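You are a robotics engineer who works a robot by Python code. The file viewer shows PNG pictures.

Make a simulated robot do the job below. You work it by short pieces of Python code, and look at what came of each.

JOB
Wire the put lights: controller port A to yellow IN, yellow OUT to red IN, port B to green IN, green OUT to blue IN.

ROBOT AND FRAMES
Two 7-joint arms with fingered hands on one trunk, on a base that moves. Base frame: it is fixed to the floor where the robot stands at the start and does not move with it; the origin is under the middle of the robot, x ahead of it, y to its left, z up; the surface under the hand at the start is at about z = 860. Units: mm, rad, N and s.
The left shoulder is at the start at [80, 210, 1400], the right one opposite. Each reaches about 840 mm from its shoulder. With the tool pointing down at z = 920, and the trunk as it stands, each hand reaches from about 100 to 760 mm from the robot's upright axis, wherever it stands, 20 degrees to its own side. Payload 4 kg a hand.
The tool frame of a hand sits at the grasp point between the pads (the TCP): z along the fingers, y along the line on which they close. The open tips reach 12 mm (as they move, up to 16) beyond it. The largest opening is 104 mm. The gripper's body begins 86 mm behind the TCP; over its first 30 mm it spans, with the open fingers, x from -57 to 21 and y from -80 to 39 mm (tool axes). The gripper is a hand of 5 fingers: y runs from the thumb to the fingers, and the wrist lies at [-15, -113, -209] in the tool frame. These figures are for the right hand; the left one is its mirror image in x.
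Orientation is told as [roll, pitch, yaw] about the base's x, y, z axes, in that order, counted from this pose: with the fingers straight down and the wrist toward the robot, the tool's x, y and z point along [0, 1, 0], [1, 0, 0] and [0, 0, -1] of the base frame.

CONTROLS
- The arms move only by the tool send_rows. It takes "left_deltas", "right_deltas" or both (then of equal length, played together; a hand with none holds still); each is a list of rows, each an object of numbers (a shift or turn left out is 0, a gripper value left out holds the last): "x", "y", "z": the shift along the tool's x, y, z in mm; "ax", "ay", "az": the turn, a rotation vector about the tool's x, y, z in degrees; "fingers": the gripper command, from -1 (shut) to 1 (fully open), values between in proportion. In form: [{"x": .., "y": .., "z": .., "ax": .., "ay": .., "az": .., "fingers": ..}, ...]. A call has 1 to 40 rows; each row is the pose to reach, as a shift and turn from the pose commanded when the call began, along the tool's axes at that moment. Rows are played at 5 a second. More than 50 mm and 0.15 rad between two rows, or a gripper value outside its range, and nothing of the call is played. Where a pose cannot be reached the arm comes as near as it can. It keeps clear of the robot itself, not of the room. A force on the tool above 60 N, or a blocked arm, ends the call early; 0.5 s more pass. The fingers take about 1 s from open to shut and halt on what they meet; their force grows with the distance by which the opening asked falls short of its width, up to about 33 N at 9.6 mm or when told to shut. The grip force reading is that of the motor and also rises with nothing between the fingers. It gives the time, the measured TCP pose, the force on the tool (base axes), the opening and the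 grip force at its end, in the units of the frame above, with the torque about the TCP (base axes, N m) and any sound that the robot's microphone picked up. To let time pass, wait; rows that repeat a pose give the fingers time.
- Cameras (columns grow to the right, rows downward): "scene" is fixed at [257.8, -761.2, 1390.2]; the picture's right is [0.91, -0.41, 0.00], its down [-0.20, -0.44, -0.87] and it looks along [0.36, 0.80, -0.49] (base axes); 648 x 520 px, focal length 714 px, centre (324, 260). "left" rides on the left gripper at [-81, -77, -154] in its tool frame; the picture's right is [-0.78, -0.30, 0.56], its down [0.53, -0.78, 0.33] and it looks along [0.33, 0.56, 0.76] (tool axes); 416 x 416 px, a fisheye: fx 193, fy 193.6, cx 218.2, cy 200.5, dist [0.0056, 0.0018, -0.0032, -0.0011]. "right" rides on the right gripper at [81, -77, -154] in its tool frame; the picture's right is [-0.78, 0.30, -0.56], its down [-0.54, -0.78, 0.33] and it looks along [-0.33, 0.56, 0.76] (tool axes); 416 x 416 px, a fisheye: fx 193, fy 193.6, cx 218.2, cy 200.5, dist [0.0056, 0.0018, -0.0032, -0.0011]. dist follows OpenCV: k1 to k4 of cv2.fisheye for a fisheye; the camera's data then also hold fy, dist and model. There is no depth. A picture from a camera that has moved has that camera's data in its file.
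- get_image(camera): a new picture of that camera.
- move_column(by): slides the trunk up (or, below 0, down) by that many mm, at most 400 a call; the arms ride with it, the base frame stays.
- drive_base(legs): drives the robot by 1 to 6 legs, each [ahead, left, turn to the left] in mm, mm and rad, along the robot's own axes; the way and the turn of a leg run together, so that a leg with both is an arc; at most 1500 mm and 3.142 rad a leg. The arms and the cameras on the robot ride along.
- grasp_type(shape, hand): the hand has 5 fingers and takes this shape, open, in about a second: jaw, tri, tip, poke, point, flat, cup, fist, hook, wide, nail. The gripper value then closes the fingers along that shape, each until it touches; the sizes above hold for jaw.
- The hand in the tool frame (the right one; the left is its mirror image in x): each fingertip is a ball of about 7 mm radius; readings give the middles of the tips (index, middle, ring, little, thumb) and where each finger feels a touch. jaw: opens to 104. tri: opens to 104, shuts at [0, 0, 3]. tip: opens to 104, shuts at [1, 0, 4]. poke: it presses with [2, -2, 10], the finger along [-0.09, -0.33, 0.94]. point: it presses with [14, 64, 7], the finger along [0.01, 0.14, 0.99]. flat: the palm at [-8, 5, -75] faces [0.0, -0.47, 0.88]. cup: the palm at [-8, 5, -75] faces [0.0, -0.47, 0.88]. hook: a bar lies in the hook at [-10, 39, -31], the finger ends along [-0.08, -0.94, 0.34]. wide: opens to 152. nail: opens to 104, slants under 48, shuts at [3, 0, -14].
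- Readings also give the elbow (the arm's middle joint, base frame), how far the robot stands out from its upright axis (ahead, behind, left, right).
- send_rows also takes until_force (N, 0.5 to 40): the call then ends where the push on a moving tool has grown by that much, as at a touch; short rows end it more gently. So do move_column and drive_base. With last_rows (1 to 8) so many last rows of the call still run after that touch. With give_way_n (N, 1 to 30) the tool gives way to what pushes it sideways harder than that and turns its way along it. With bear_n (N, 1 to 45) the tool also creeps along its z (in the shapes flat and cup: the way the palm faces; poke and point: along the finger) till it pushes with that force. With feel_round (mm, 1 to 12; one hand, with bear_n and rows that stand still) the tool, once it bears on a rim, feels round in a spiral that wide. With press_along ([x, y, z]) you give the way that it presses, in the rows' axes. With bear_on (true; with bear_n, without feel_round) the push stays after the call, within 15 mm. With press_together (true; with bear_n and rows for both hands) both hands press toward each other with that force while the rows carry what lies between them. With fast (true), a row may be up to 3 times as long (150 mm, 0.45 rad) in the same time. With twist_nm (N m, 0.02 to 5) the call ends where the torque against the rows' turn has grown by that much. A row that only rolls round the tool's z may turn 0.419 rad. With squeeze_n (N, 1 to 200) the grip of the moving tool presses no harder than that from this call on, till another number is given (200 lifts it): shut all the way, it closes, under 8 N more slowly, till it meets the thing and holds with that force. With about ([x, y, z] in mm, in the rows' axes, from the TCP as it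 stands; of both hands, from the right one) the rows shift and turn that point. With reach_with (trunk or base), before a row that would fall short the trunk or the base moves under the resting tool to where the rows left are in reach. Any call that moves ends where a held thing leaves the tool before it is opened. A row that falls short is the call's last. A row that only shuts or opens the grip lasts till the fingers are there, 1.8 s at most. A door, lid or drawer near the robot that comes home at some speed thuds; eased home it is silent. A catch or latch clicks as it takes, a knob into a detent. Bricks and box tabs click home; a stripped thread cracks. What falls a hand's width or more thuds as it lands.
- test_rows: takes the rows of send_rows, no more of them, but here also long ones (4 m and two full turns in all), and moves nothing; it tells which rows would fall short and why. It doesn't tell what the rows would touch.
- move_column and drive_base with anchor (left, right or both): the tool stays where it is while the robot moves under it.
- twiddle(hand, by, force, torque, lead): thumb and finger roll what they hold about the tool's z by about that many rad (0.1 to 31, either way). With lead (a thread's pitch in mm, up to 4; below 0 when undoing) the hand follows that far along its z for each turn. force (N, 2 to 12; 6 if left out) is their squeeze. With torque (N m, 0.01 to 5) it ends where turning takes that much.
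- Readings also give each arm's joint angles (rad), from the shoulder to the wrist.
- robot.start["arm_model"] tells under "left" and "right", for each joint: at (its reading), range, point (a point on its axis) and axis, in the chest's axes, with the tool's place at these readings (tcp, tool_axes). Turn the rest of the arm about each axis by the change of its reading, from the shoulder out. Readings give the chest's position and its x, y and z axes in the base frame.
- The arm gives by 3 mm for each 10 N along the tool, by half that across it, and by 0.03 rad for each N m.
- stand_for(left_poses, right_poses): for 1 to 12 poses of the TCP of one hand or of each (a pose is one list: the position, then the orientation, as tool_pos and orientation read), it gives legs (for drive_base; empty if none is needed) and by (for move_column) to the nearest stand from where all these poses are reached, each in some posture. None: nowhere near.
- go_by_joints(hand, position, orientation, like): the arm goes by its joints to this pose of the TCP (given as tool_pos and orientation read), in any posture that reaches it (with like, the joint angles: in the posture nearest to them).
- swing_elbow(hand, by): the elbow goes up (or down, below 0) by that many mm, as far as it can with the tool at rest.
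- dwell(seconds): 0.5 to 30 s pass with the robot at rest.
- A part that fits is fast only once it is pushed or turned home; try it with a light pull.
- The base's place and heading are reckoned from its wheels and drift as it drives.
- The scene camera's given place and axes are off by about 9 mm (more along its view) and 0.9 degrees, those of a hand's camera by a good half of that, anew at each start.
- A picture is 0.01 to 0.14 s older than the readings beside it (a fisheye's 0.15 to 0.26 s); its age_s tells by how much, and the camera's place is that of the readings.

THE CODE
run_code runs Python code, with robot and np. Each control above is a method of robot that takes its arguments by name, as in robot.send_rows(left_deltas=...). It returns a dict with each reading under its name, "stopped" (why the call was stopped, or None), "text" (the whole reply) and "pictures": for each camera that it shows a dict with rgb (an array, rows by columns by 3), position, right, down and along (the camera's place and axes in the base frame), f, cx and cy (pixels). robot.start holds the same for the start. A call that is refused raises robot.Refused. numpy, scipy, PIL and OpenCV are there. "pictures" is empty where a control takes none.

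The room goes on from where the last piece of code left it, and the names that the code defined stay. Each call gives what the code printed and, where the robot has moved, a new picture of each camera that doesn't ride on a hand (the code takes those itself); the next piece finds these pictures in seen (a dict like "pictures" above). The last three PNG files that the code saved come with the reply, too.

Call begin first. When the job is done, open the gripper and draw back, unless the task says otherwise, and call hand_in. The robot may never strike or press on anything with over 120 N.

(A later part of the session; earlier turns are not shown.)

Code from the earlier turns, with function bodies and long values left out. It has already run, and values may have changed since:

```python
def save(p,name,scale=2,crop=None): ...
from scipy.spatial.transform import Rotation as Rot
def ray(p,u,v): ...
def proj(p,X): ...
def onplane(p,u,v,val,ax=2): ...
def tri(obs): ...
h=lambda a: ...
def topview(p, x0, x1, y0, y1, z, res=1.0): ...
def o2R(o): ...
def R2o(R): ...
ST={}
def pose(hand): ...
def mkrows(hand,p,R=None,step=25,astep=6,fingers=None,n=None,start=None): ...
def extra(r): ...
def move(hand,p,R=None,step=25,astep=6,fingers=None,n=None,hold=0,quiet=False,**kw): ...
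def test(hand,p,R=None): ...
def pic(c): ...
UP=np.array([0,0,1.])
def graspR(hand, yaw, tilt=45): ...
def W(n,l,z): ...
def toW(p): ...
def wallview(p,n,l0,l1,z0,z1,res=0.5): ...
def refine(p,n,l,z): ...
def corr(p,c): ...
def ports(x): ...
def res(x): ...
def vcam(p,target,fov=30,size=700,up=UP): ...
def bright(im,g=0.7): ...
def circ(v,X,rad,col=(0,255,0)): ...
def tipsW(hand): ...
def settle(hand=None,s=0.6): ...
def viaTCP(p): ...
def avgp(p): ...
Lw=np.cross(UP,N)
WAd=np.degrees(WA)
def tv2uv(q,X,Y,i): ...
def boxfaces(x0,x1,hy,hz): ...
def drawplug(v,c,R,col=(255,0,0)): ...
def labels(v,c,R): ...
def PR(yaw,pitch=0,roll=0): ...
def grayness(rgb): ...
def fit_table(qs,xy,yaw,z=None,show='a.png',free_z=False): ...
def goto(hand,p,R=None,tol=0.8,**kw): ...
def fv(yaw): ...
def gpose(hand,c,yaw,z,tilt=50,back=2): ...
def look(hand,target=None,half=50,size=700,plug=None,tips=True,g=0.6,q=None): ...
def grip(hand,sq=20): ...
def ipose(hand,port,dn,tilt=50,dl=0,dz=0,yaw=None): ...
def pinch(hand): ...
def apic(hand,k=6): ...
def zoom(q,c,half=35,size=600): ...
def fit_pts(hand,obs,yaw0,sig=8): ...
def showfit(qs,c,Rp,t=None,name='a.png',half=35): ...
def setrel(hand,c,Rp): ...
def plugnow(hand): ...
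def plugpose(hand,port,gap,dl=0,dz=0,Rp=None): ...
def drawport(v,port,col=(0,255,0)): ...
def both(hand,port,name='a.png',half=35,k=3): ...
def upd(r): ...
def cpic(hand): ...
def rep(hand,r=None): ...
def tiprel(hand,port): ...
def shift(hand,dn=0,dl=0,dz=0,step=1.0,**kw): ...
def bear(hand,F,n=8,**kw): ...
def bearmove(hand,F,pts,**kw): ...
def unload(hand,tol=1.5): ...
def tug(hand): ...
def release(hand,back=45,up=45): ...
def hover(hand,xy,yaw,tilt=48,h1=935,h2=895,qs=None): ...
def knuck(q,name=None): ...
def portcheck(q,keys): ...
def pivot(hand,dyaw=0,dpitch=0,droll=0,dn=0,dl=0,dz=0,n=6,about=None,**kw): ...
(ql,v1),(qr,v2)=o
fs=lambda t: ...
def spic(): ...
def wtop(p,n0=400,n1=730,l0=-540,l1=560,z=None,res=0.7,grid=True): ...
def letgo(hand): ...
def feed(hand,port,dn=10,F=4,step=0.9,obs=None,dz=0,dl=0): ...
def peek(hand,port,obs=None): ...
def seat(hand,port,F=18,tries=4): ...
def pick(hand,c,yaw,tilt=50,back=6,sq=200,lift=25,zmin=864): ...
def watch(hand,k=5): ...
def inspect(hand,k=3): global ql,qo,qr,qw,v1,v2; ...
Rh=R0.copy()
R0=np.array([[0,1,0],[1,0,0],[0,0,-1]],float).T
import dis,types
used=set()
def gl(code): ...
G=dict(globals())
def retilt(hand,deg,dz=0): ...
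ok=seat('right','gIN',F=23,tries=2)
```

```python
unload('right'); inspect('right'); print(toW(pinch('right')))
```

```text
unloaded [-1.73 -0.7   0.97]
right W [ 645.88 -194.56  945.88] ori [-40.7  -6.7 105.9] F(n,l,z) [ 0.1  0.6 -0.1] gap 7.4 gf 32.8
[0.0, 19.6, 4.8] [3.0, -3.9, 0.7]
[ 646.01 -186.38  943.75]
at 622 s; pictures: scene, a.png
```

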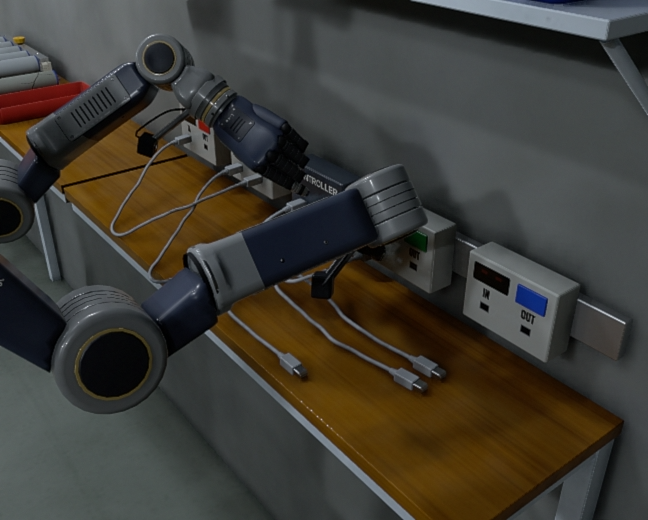

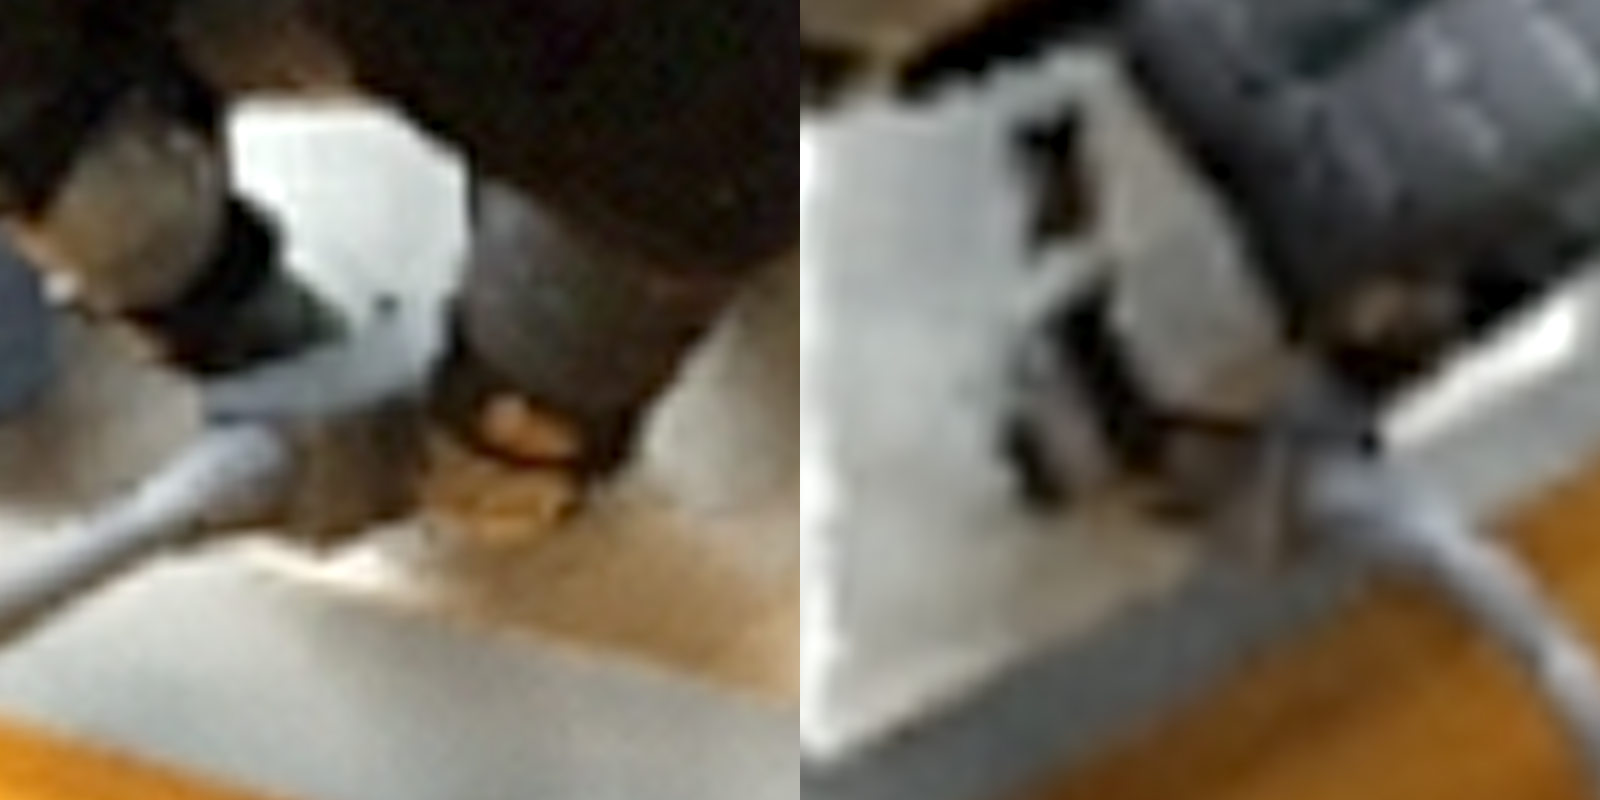

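```python
obs=[(v1,'rtl',(198,402)),(v1,'rtr',(315,422)),(v1,'rbr',(322,545)),(v1,'boot',(160,500)),
     (v2,'rbl',(462,572)),(v2,'rtl',(475,440)),(v2,'rtr',(580,430)),(v2,'boot',(635,530))]
c,Rp,t=fit_pts('right',obs,WAd); showfit([qo,qw],c,Rp,t); setrel('right',c,Rp); print(tiprel('right','gIN'))
```

```text
c [ 642.47 -185.39  942.05] ypr [2.15 3.05 1.84] pinch in plug [ 3.75 -0.31  1.51] shifts [-0.14  0.22  0.09 -0.05  0.31 -0.77] cost 10.074856722800591
res [ -1. -21.   1.  -2.  -3.  12.   7.   4.   2.   3.  -1.   3.  12. -24. -21.   0.]
[ 5.47 -2.32 -0.07]
at 622 s; pictures: a.png
```

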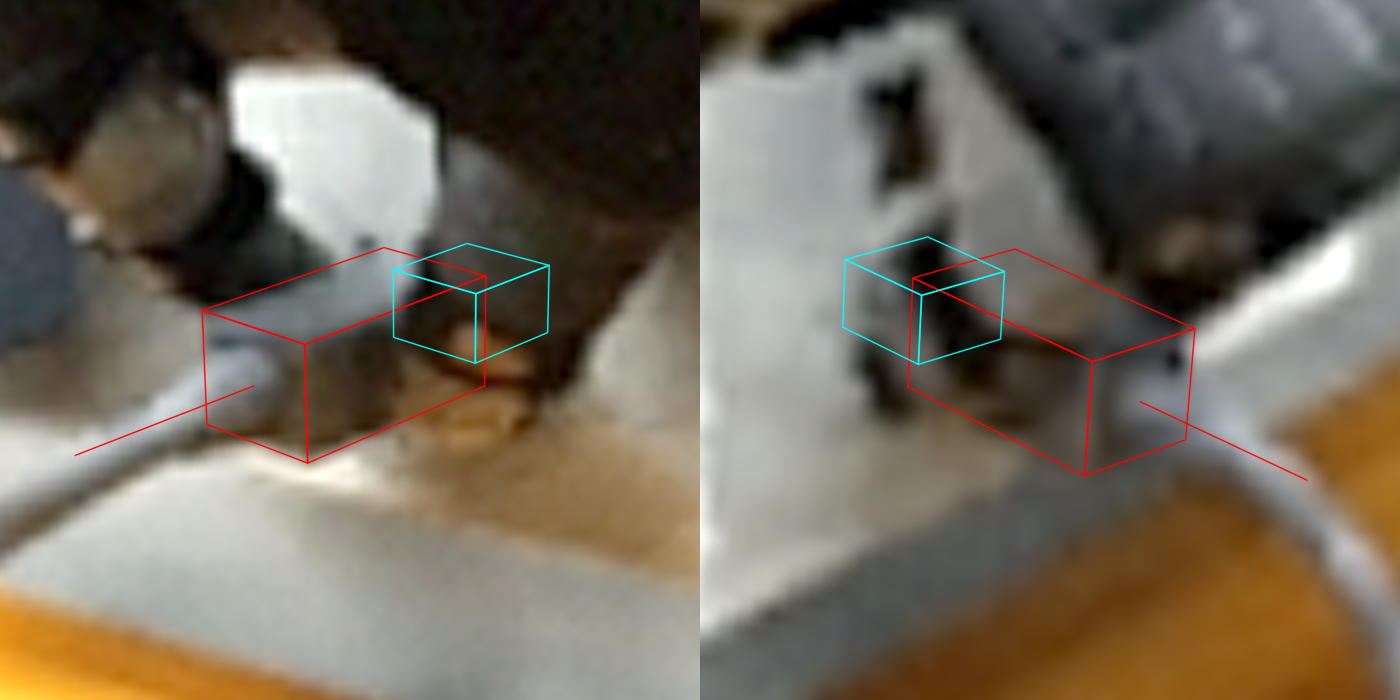

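```python
T=tipsW('right'); print(T)
pa,Ra=pose('right'); 
for k in (0,4):
    print(toW(pa+Ra@np.array(ST['right_fingertips'][k])), toW(pa+Ra@np.array(ST['right_touch'][k])))
print(ST['right_ft_torque'] if 'right_ft_torque' in ST else [k for k in ST if 'right' in k])
```

```text
(array([669.97, -33.77, 944.54]), array([671.63, -57.71, 942.96]))
[ 647.73 -174.51  944.54] [ 648.12 -177.91  944.55]
[ 644.29 -198.25  942.96] [ 644.74 -193.86  942.77]
[-0.06, 0.01, 0.07]
at 622 s; pictures: none, as the robot has not moved
```

```python
def reyaw(hand,deg,dl=0,dz=0,dn=0):
    pa,Ra=pose(hand); pc=pinch(hand)
    Rb=Rot.from_rotvec(UP*np.radians(deg)).as_matrix()@Ra
    move(hand,pc+Rb@(Ra.T@(pa-pc))+W(dn,dl,dz),Rb,step=2,astep=1.2,hold=2); print('tips',[toW(a) for a in tipsW(hand)])
reyaw('right',8,dl=-0.5)
r=bearmove('right',12,[(0,0)]*6); print([toW(a) for a in tipsW('right')], r['right_fingertips'][0],r['right_fingertips'][4])
inspect('right')
```

```text
right W [ 647.06 -194.75  945.2 ] ori [-40.5  -6.7 113.8] F(n,l,z) [-0.2  1.2  2.1] gap 5.4 gf 28.2
  > right_touch: [[0.1, 14.4, 5.8], -, -, -, [3.7, -0.8, 3.1]]
tips [array([ 646.3 , -176.4 ,  942.59]), array([ 645.7 , -197.95,  940.38])]
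right W [ 648.98 -195.37  945.4 ] ori [-40.   -6.6 114.2] F(n,l,z) [-11.5  -2.7   1.4] gap 8.7 gf 32.9
  > right_touch: [[1.4, 16.8, 4.5], -, -, -, [5.4, 2.7, 1.1]]
[array([ 648.08, -173.52,  943.5 ]), array([ 644.68, -196.85,  941.51])] [0.0, 21.2, 5.7] [5.9, -1.0, 0.0]
right W [ 649.4  -194.73  946.19] ori [-40.2  -6.7 114.2] F(n,l,z) [-11.5  -2.7   1.4] gap 8.7 gf 32.9
[0.0, 21.2, 5.7] [5.9, -1.0, 0.0]
at 626 s; pictures: scene, a.png
```

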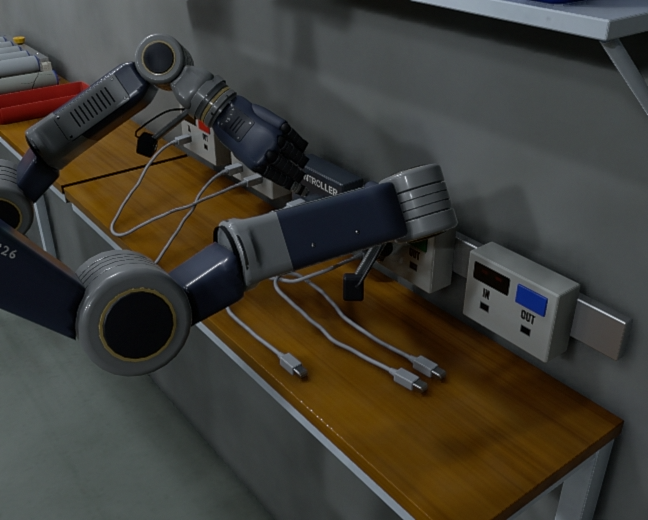

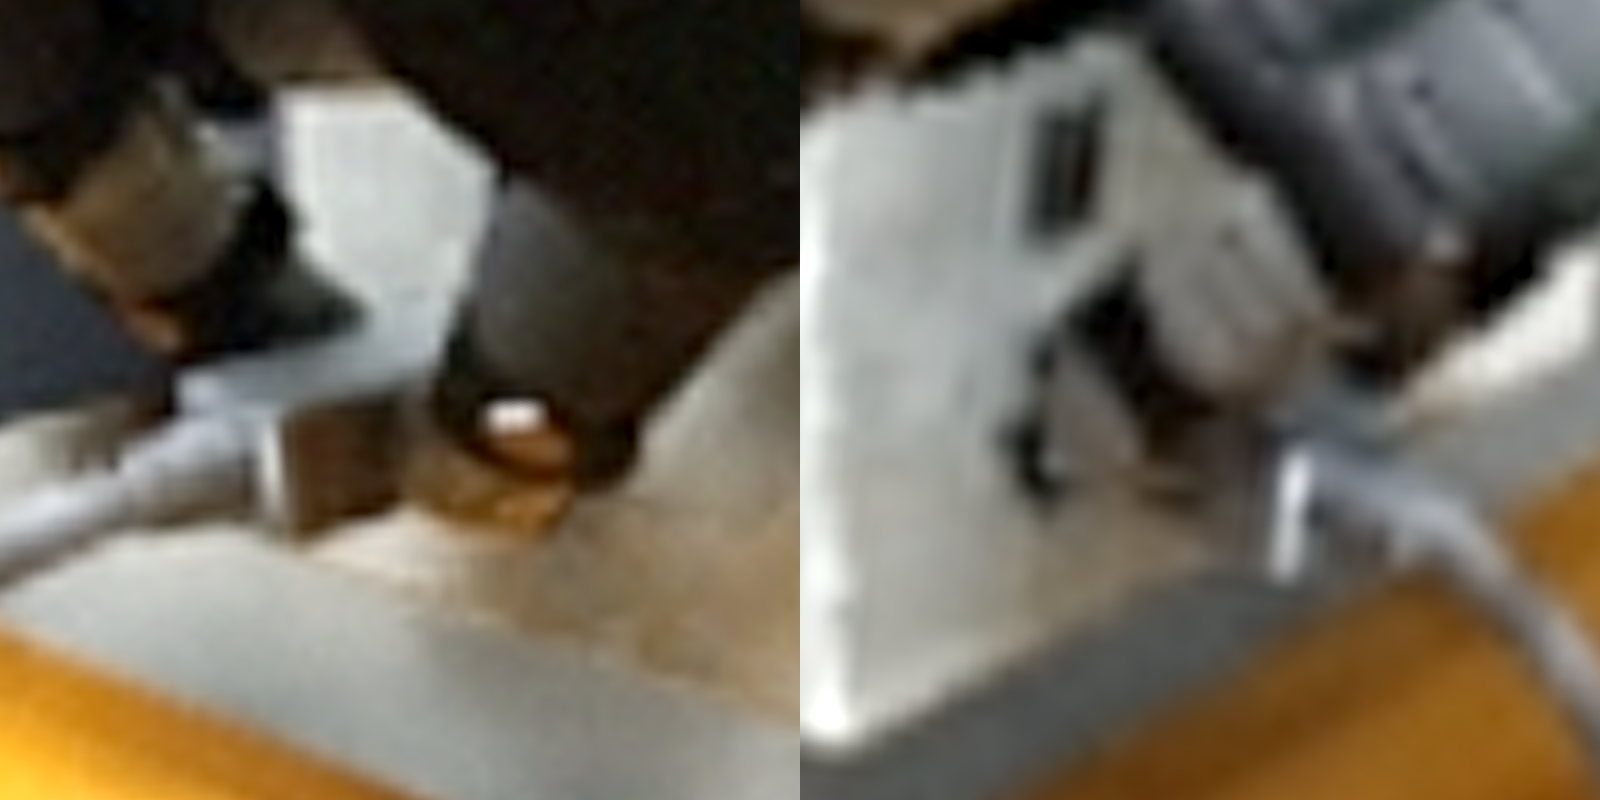

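```python
def tp(hand): print('tips',[toW(a).round(1) for a in tipsW(hand)],ST[hand+'_fingertips'][0],ST[hand+'_fingertips'][4])
r=bearmove('right',18,[(-0.5*i,0.1*i) for i in range(1,5)]+[(-2,0.4)]*2); tp('right')
if 'heard' not in r['text']:
    r=bearmove('right',26,[(0,0)]*6); tp('right')
inspect('right')
```

```text
right W [ 651.43 -196.82  946.1 ] ori [-39.9  -6.8 114.5] F(n,l,z) [-17.3  -2.    1.4] gap 10.6 gf 33.0
  > right_touch: [[0.7, 18.3, 3.6], -, -, -, [6.1, 3.3, 1.2]]
tips [array([ 650.2, -174.1,  944.6]), array([ 646.7, -197.7,  943.3])] [-0.1, 22.1, 5.5] [5.5, -0.2, -0.9]
right W [ 654.32 -198.57  944.9 ] ori [-40.   -6.8 114.8] F(n,l,z) [-23.3  -6.    2.5] gap 11.4 gf 33.4
  > right_touch: [[1.7, 19.8, 4.5], -, -, -, [8.4, 7.6, -0.4]]
tips [array([ 651.4, -176. ,  943.6]), array([ 645. , -196.8,  941. ])] [1.0, 22.4, 4.4] [9.4, 3.3, -2.3]
right W [ 654.76 -198.59  945.49] ori [-40.   -6.8 114.8] F(n,l,z) [-23.3  -6.    2.5] gap 11.4 gf 33.4
[1.0, 22.4, 4.4] [9.4, 3.3, -2.3]
at 629 s; pictures: scene, a.png
```

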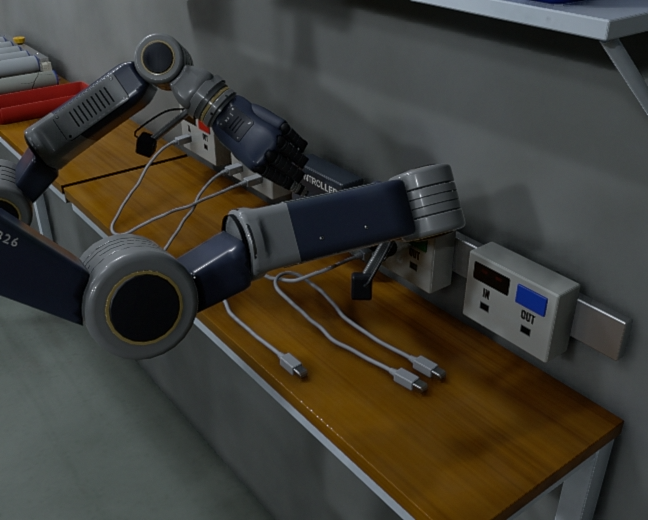

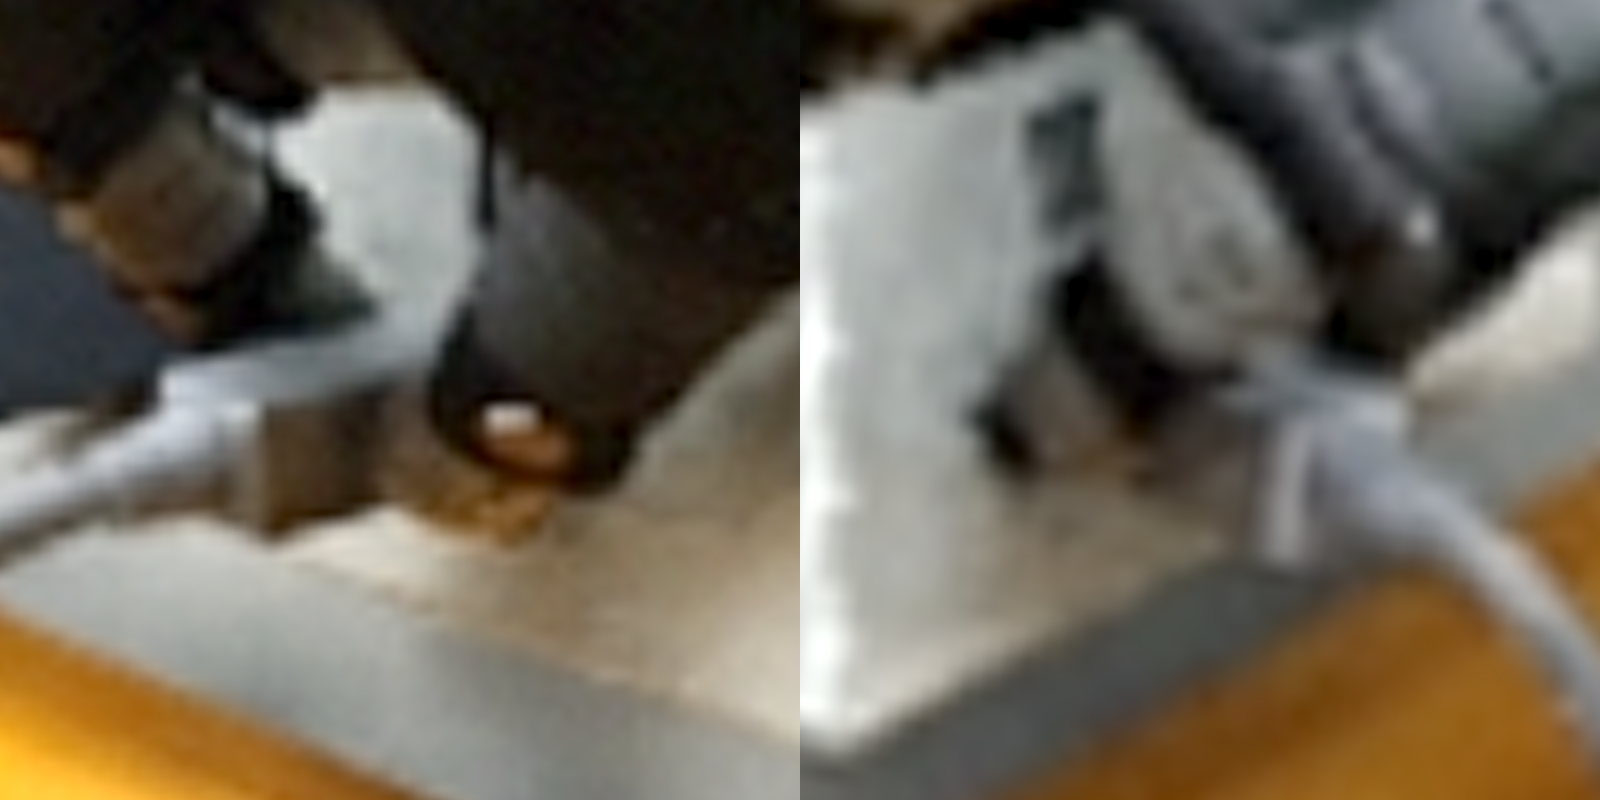

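```python
unload('right'); tp('right')
r=upd(robot.send_rows(right_deltas=[{'fingers':-1}]*4,squeeze_n=14)); rep('right'); tp('right')
r=settle(s=0.5); print(toW(r['right_mean force'])); inspect('right')
```

```text
unloaded [-1.99 -0.38 -0.23]
tips [array([ 651.4, -174.7,  945.6]), array([ 646.5, -196.3,  942.1])] [-0.5, 23.7, 4.9] [7.3, 3.3, -0.1]
right W [ 651.14 -196.25  948.2 ] ori [-40.6  -6.8 114.1] F(n,l,z) [-4.9  2.5 -0.2] gap 5.0 gf 13.8
tips [array([ 650.4, -176. ,  946.2]), array([ 645.4, -197.8,  941.8])] [0.2, 19.6, 5.6] [8.6, -1.1, 0.9]
[-4.14  2.86  1.23]
right W [ 651.69 -196.95  949.07] ori [-40.6  -6.8 113.9] F(n,l,z) [-3.3  3.   1.7] gap 4.9 gf 14.4
[2.0, 20.2, 5.9] [7.3, -1.6, 0.4]
at 635 s; pictures: scene, a.png
```

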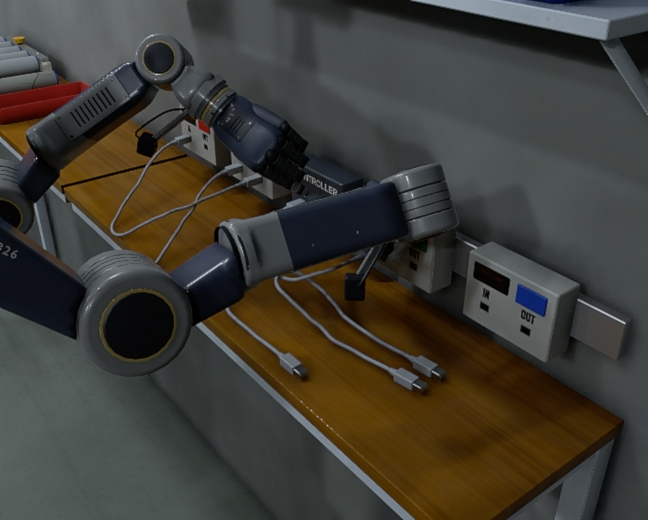

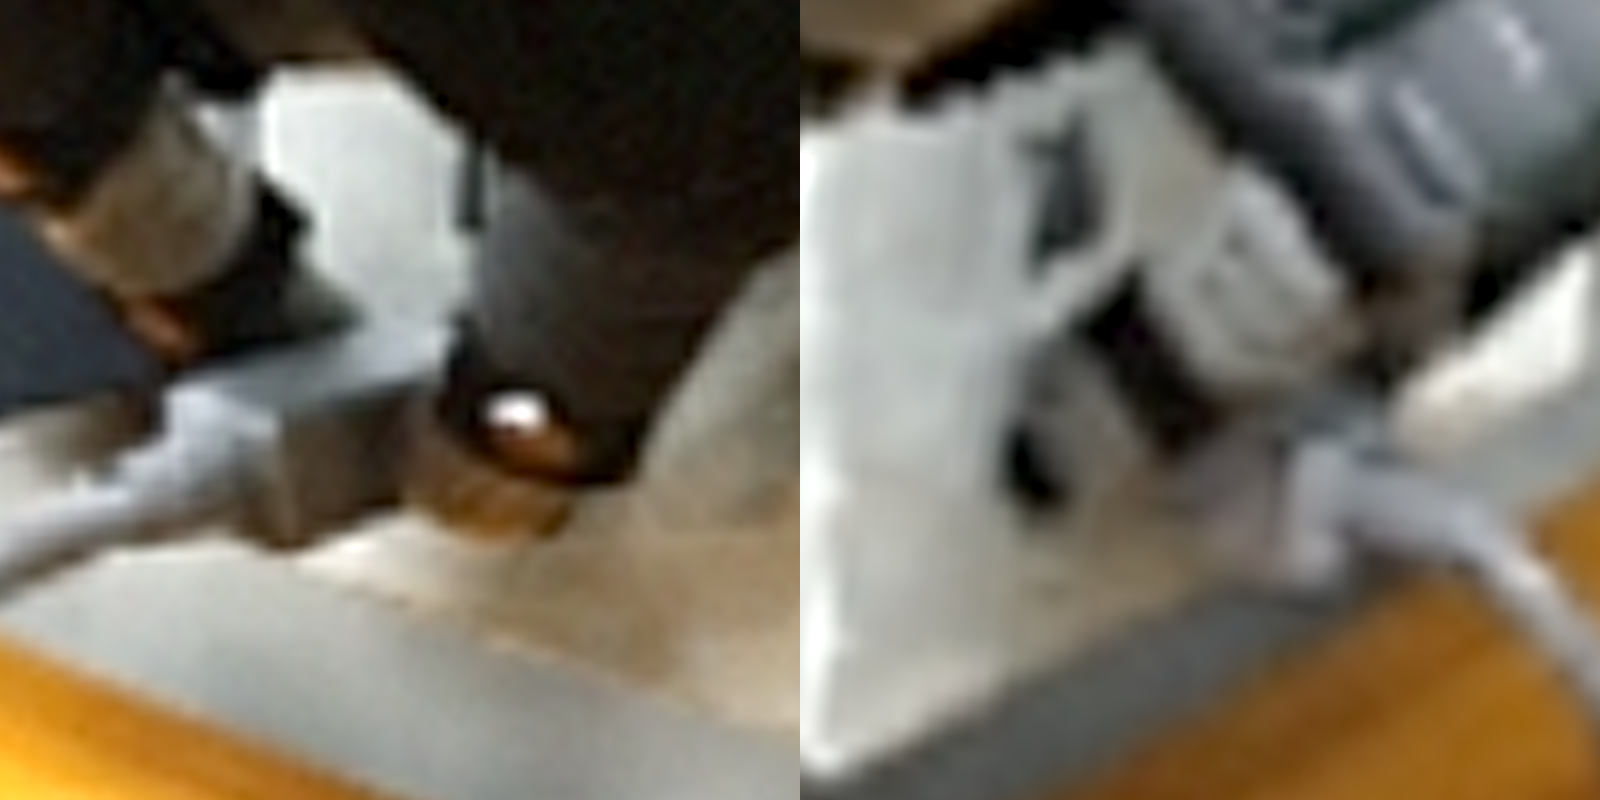

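```python
def follow(hand,Fn=-1.5,k=0.6,n=5,tol=0.9):
    for i in range(n):
        r=settle(s=0.5); F=toW(r[hand+'_mean force'])-np.array([Fn,0,0]); print('F',F+np.array([Fn,0,0]),toW(pose(hand)[0]),ST[hand+'_fingertips'][0],ST[hand+'_fingertips'][4],ST[hand+'_finger_force'])
        if np.linalg.norm(F)<tol: break
        shift(hand,*np.clip(F*k,-1.8,1.8),step=0.9,hold=1,quiet=True)
follow('right')
r=upd(robot.send_rows(right_deltas=[{'fingers':-1}]*4,squeeze_n=5)); rep('right')
follow('right'); tp('right'); inspect('right')
```

```text
F [-4.28  2.8   0.52] [ 651.04 -196.23  948.1 ] [-0.8, 19.9, 5.9] [7.3, -0.7, 0.9] 13.9
F [-0.8   1.39  0.24] [ 650.89 -195.99  948.3 ] [-0.8, 19.9, 5.9] [6.4, -1.8, 1.5] 14.0
F [ 0.65 -0.04  0.6 ] [ 650.82 -196.79  948.6 ] [-0.3, 19.3, 6.6] [7.8, -2.1, 1.2] 14.0
F [-2.54  0.53  0.51] [ 652.46 -195.82  947.4 ] [-0.5, 20.1, 6.0] [7.8, -2.1, 1.2] 14.4
F [-1.57  0.7  -0.95] [ 652.84 -195.49  947.4 ] [0.0, 19.3, 6.7] [8.1, -1.3, -0.3] 14.5
right W [ 651.43 -195.39  948.4 ] ori [-40.5  -6.9 113.9] F(n,l,z) [-3.4  1.8 -0.2] gap 4.1 gf 4.8
F [-3.21  1.79 -0.4 ] [ 651.57 -195.21  948.3 ] [1.0, 17.6, 6.2] [6.8, -5.2, 2.7] 5.2
F [-2.81  0.03  0.11] [ 650.88 -194.14  948.2 ] [1.0, 17.6, 6.2] [6.0, -4.6, 1.7] 4.9
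F [-2.22  0.4   0.4 ] [ 650.88 -194.14  948.2 ] [1.0, 17.6, 6.2] [6.0, -4.6, 1.7] 5.3
F [-2.82 -0.08  0.11] [ 650.88 -194.14  948.2 ] [1.0, 17.6, 6.2] [6.0, -4.6, 1.7] 5.3
F [-0.91  0.93 -0.32] [ 649.53 -195.18  949.2 ] [-0.2, 15.6, 4.4] [4.0, -7.7, 2.0] 3.0
tips [array([ 649.1, -178.6,  947.8]), array([ 649.1, -202.1,  944.2])] [-0.2, 15.6, 4.4] [4.0, -7.7, 2.0]
right W [ 649.59 -193.92  949.19] ori [-40.6  -6.7 113.7] F(n,l,z) [-1.5  0.4 -0.5] gap 7.0 gf 2.8
[-0.2, 15.6, 4.4] [4.0, -7.7, 2.0]
at 649 s; pictures: scene, a.png
```

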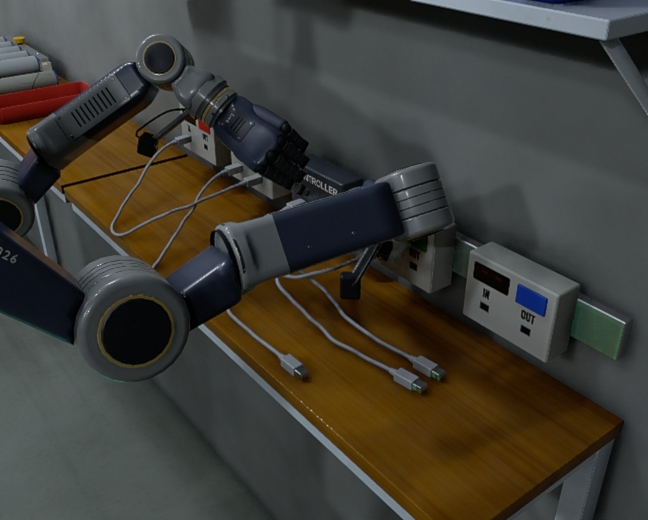

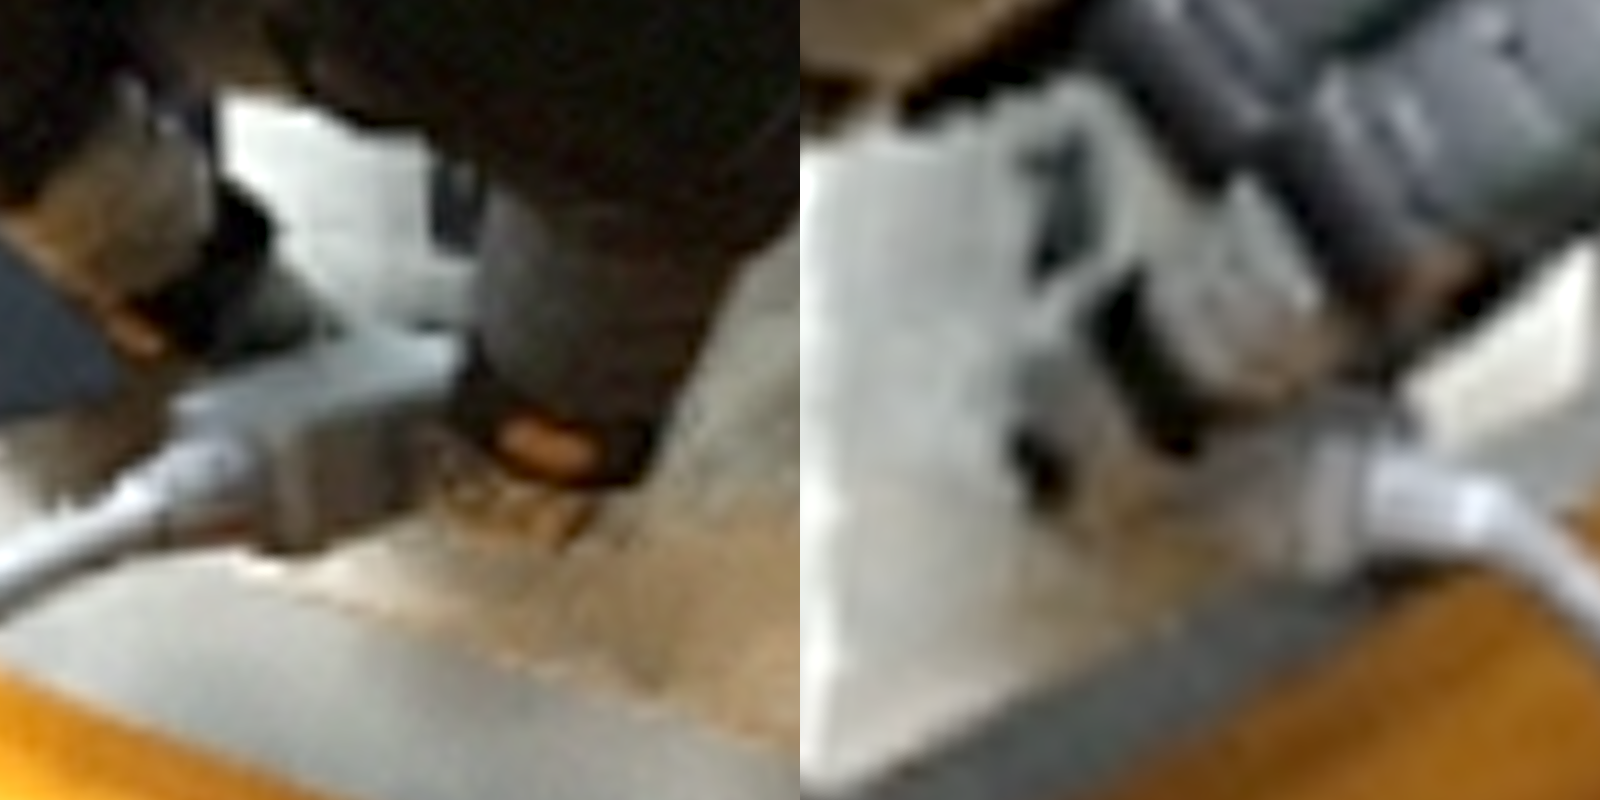

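```python
r=bearmove('right',2.5,[(0.5*i,-0.3*i) for i in range(1,6)]+[(2.5,-1.5)]*2); tp('right'); inspect('right')
```

```text
right W [ 650.03 -191.92  946.7 ] ori [-40.6  -6.6 113.7] F(n,l,z) [-3.2 -2.2  1. ] gap 5.2 gf 5.2
  > right_touch: [[0.2, 12.4, 4.3], -, -, -, [4.1, -2.8, 3.8]]
tips [array([ 650.9, -176.3,  944.4]), array([ 650.7, -201. ,  940.1])] [-0.4, 14.7, 5.7] [4.5, -9.7, 3.4]
right W [ 650.5  -192.53  947.59] ori [-40.6  -6.7 113.6] F(n,l,z) [-3.2 -2.2  1. ] gap 5.2 gf 5.2
[-0.4, 14.7, 5.7] [4.5, -9.7, 3.4]
at 650 s; pictures: scene, a.png
```

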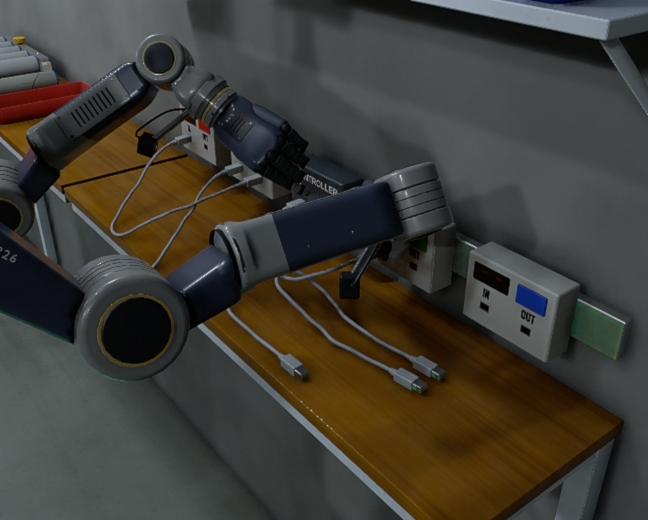

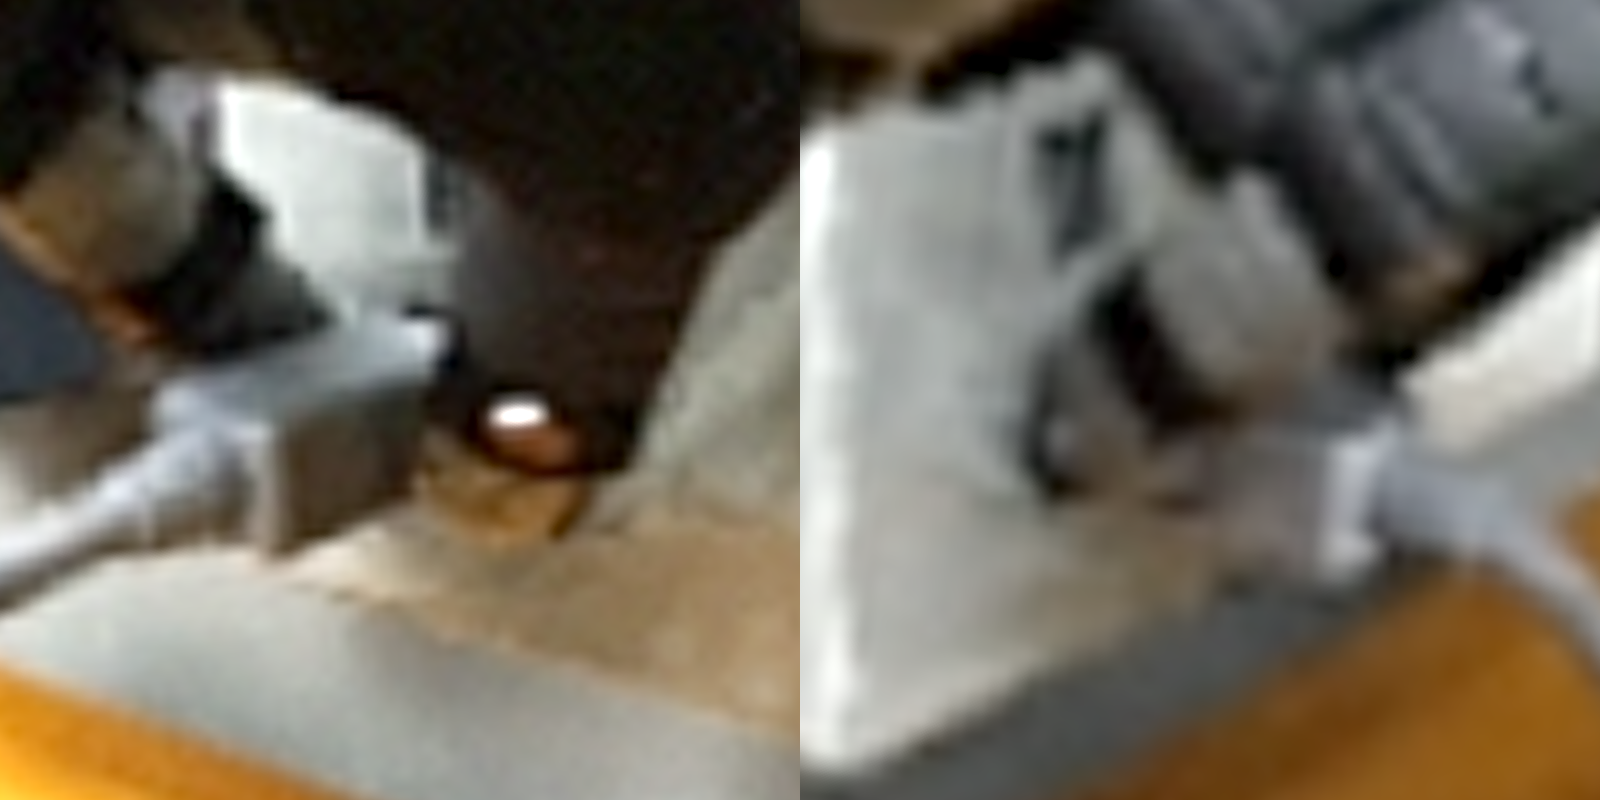

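```python
obs=[(v1,'rtl',(150,395)),(v1,'rtr',(272,428)),(v1,'rbr',(275,558)),(v1,'boot',(110,512)),
     (v2,'rbl',(522,588)),(v2,'rtl',(530,450)),(v2,'rtr',(612,405)),(v2,'boot',(715,535))]
c,Rp,t=fit_pts('right',obs,WAd); showfit([qo,qw],c,Rp,t); setrel('right',c,Rp); print(tiprel('right','gIN'))
```

```text
c [ 642.93 -188.24  941.64] ypr [ 7.75  1.94 -0.88] pinch in plug [ 8.45 -0.39  1.19] shifts [-0.21  0.2   0.12 -0.    0.64 -0.77] cost 11.04295897614531
res [  1.  -4.  -5.  -2.   0.   9.   8.   1.   3.  -2.  -1.   4.  24.   1. -41.  -5.]
[ 6.26 -2.75 -0.96]
at 650 s; pictures: a.png
```

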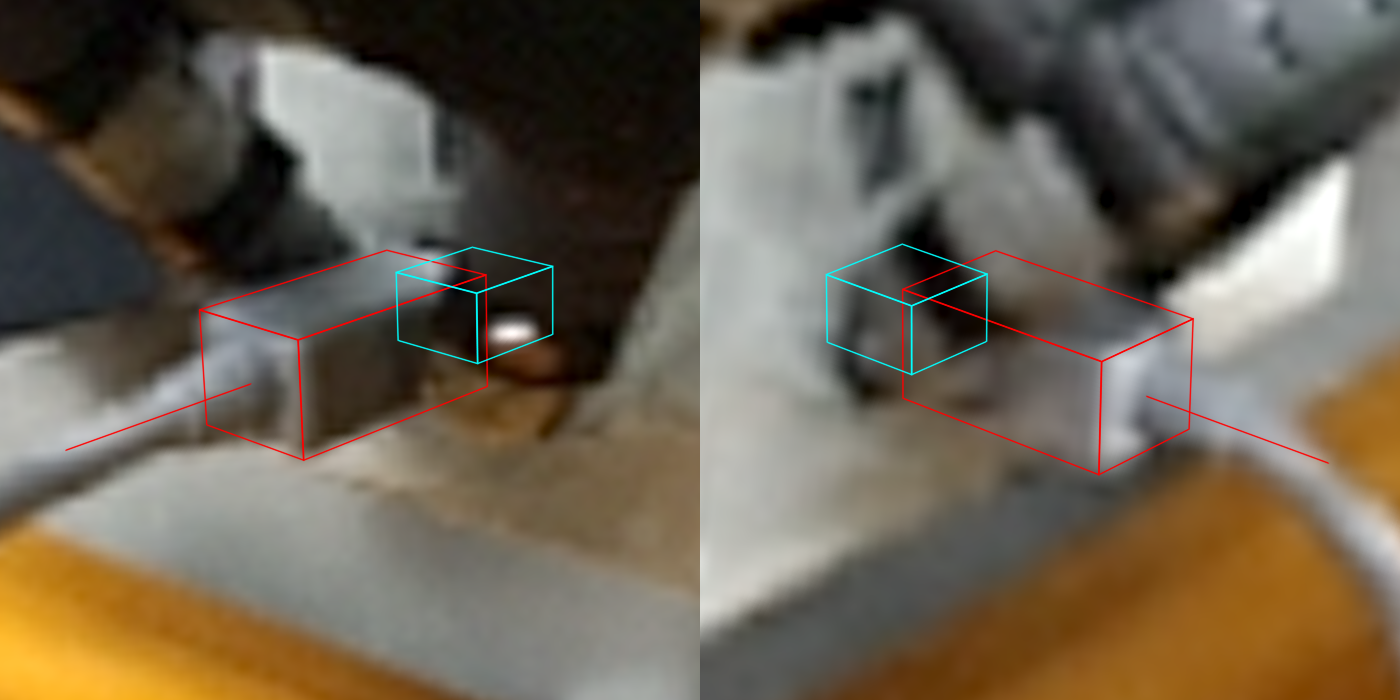

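```python
Rg=graspR('right',WAd+2,43)
pa,Ra=pose('right'); print(np.degrees(Rot.from_matrix(Ra.T@Rg).as_rotvec()))
pt=W(638.3,-187.8,942.3)-Rg@np.array([1,0,4.0]); print(toW(pt),toW(pa))
rows=[{'fingers':-0.5}]*2+mkrows('right',pt,Rg,n=5,fingers=-0.5)
rows+=[rows[-1]]
r=upd(robot.send_rows(right_deltas=rows)); rep('right'); extra(r); tp('right'); inspect('right',k=1)
```

```text
[11.25 -2.93  2.61]
[ 636.3  -187.87  945.91] [ 650.5  -192.53  947.59]
right W [ 636.62 -186.77  943.8 ] ori [-43.   -0.2 104.5] F(n,l,z) [-1.   0.1 -0.5] gap 23.9 gf 0.1
tips [array([ 639.5, -166. ,  940.1]), array([ 639.6, -207.5,  941.9])] [-0.1, 20.6, 5.3] [-0.3, -20.8, 2.8]
right W [ 637.13 -186.08  944.68] ori [-43.1  -0.1 104.4] F(n,l,z) [-1.   0.1 -0.5] gap 23.9 gf 0.1
[-0.1, 20.6, 5.3] [-0.3, -20.8, 2.8]
at 654 s; pictures: scene, a.png
```

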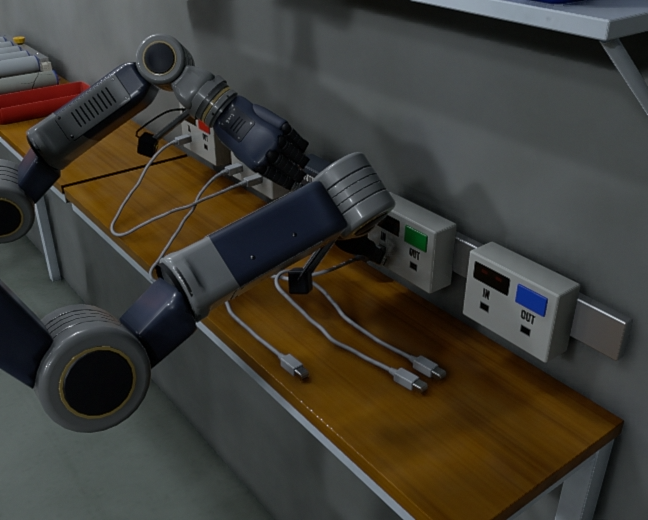

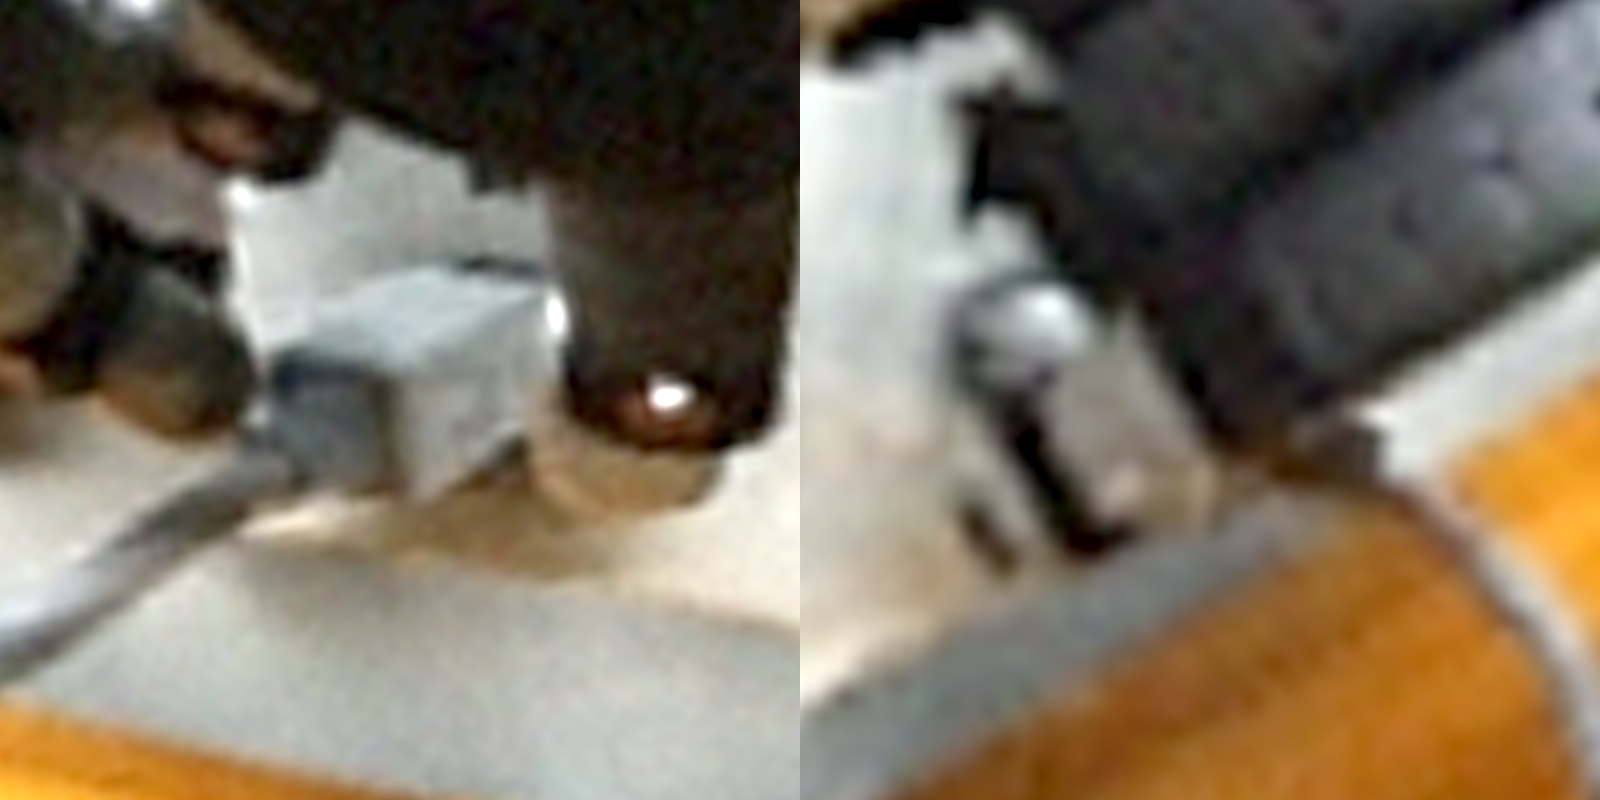

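```python
obs=[(v1,'rtl',(265,352)),(v1,'rtr',(400,372)),(v1,'rbr',(412,505)),(v1,'ftl',(420,265)),(v1,'ftr',(545,285)),(v1,'boot',(205,505)),
     (v2,'rtr',(590,425)),(v2,'boot',(640,520))]
c,Rp,t=fit_pts('right',obs,WAd); showfit([qo,qw],c,Rp,t); print(toW(pinch('right')))
```

```text
c [ 641.03 -186.37  942.55] ypr [ 7.75  4.14 -1.02] pinch in plug [-1.06  0.24 -0.61] shifts [ 0.29 -0.11  0.6  -3.11 -0.64 -3.8 ] cost 18.10356457895176
res [ -8.   3.  -0.   5.  -5.   8.  -5.   1.   4.  -1.  59. -29.   3. -27.  -9.   4.]
[ 640.05 -186.06  941.86]
at 654 s; pictures: a.png
```

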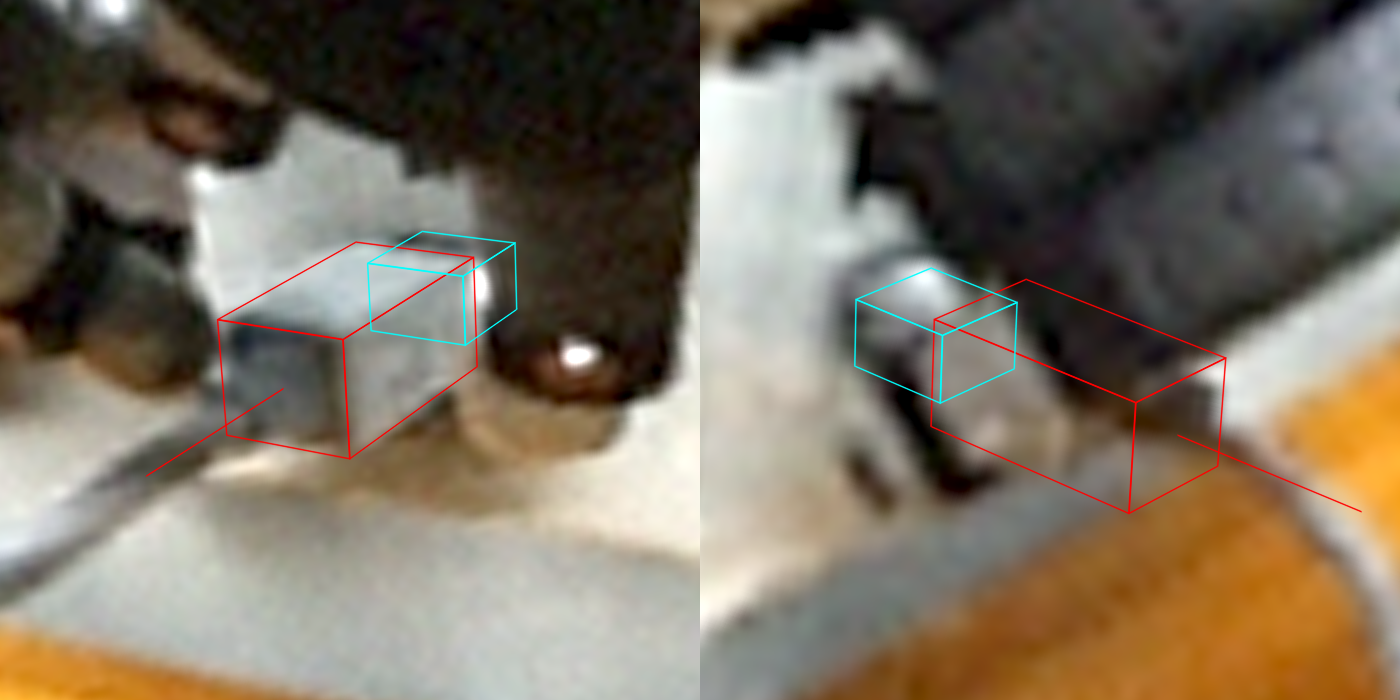

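```python
shift('right',dn=-3.8,dl=-1.3,dz=0.3,step=1.5,hold=2); tp('right')
r=upd(robot.send_rows(right_deltas=[{'fingers':-1}]*2,squeeze_n=6)); rep('right'); extra(r); tp('right')
r=bearmove('right',3,[(0,0)]*4); tp('right')
inspect('right')
```

```text
right W [ 632.48 -186.49  944.6 ] ori [-43.   -0.2 104.5] F(n,l,z) [ 1.1 -0.   0.1] gap 23.9 gf 0.0
tips [array([ 635.4, -165.7,  940.9]), array([ 635.4, -207.2,  942.7])] [-0.1, 20.6, 5.3] [-0.3, -20.8, 2.8]
right W [ 632.62 -186.31  945.  ] ori [-43.2  -0.2 104.3] F(n,l,z) [1.  0.3 0.3] gap 8.2 gf 5.8
  > right_touch: [[1.3, 6.2, 4.7], -, -, -, [0.9, -7.8, 2.6]]
tips [array([ 635.2, -175.8,  940.7]), array([ 635.9, -200.2,  942.5])] [0.8, 10.4, 5.2] [-0.3, -14.0, 3.7]
right W [ 634.05 -186.31  945.6 ] ori [-43.   -0.2 104.6] F(n,l,z) [-3.8  0.9 -0.4] gap 8.2 gf 6.4
  > right_touch: [[0.4, 7.2, 5.5], -, -, -, [-0.4, -8.5, 2.6]]
tips [array([ 636.6, -175.8,  941.3]), array([ 636. , -200.6,  942.2])] [0.8, 10.4, 5.2] [1.3, -14.4, 3.4]
right W [ 634.65 -186.87  944.78] ori [-43.   -0.2 104.5] F(n,l,z) [-3.8  0.9 -0.4] gap 8.2 gf 6.4
[0.8, 10.4, 5.2] [1.3, -14.4, 3.4]
at 658 s; pictures: scene, a.png
```

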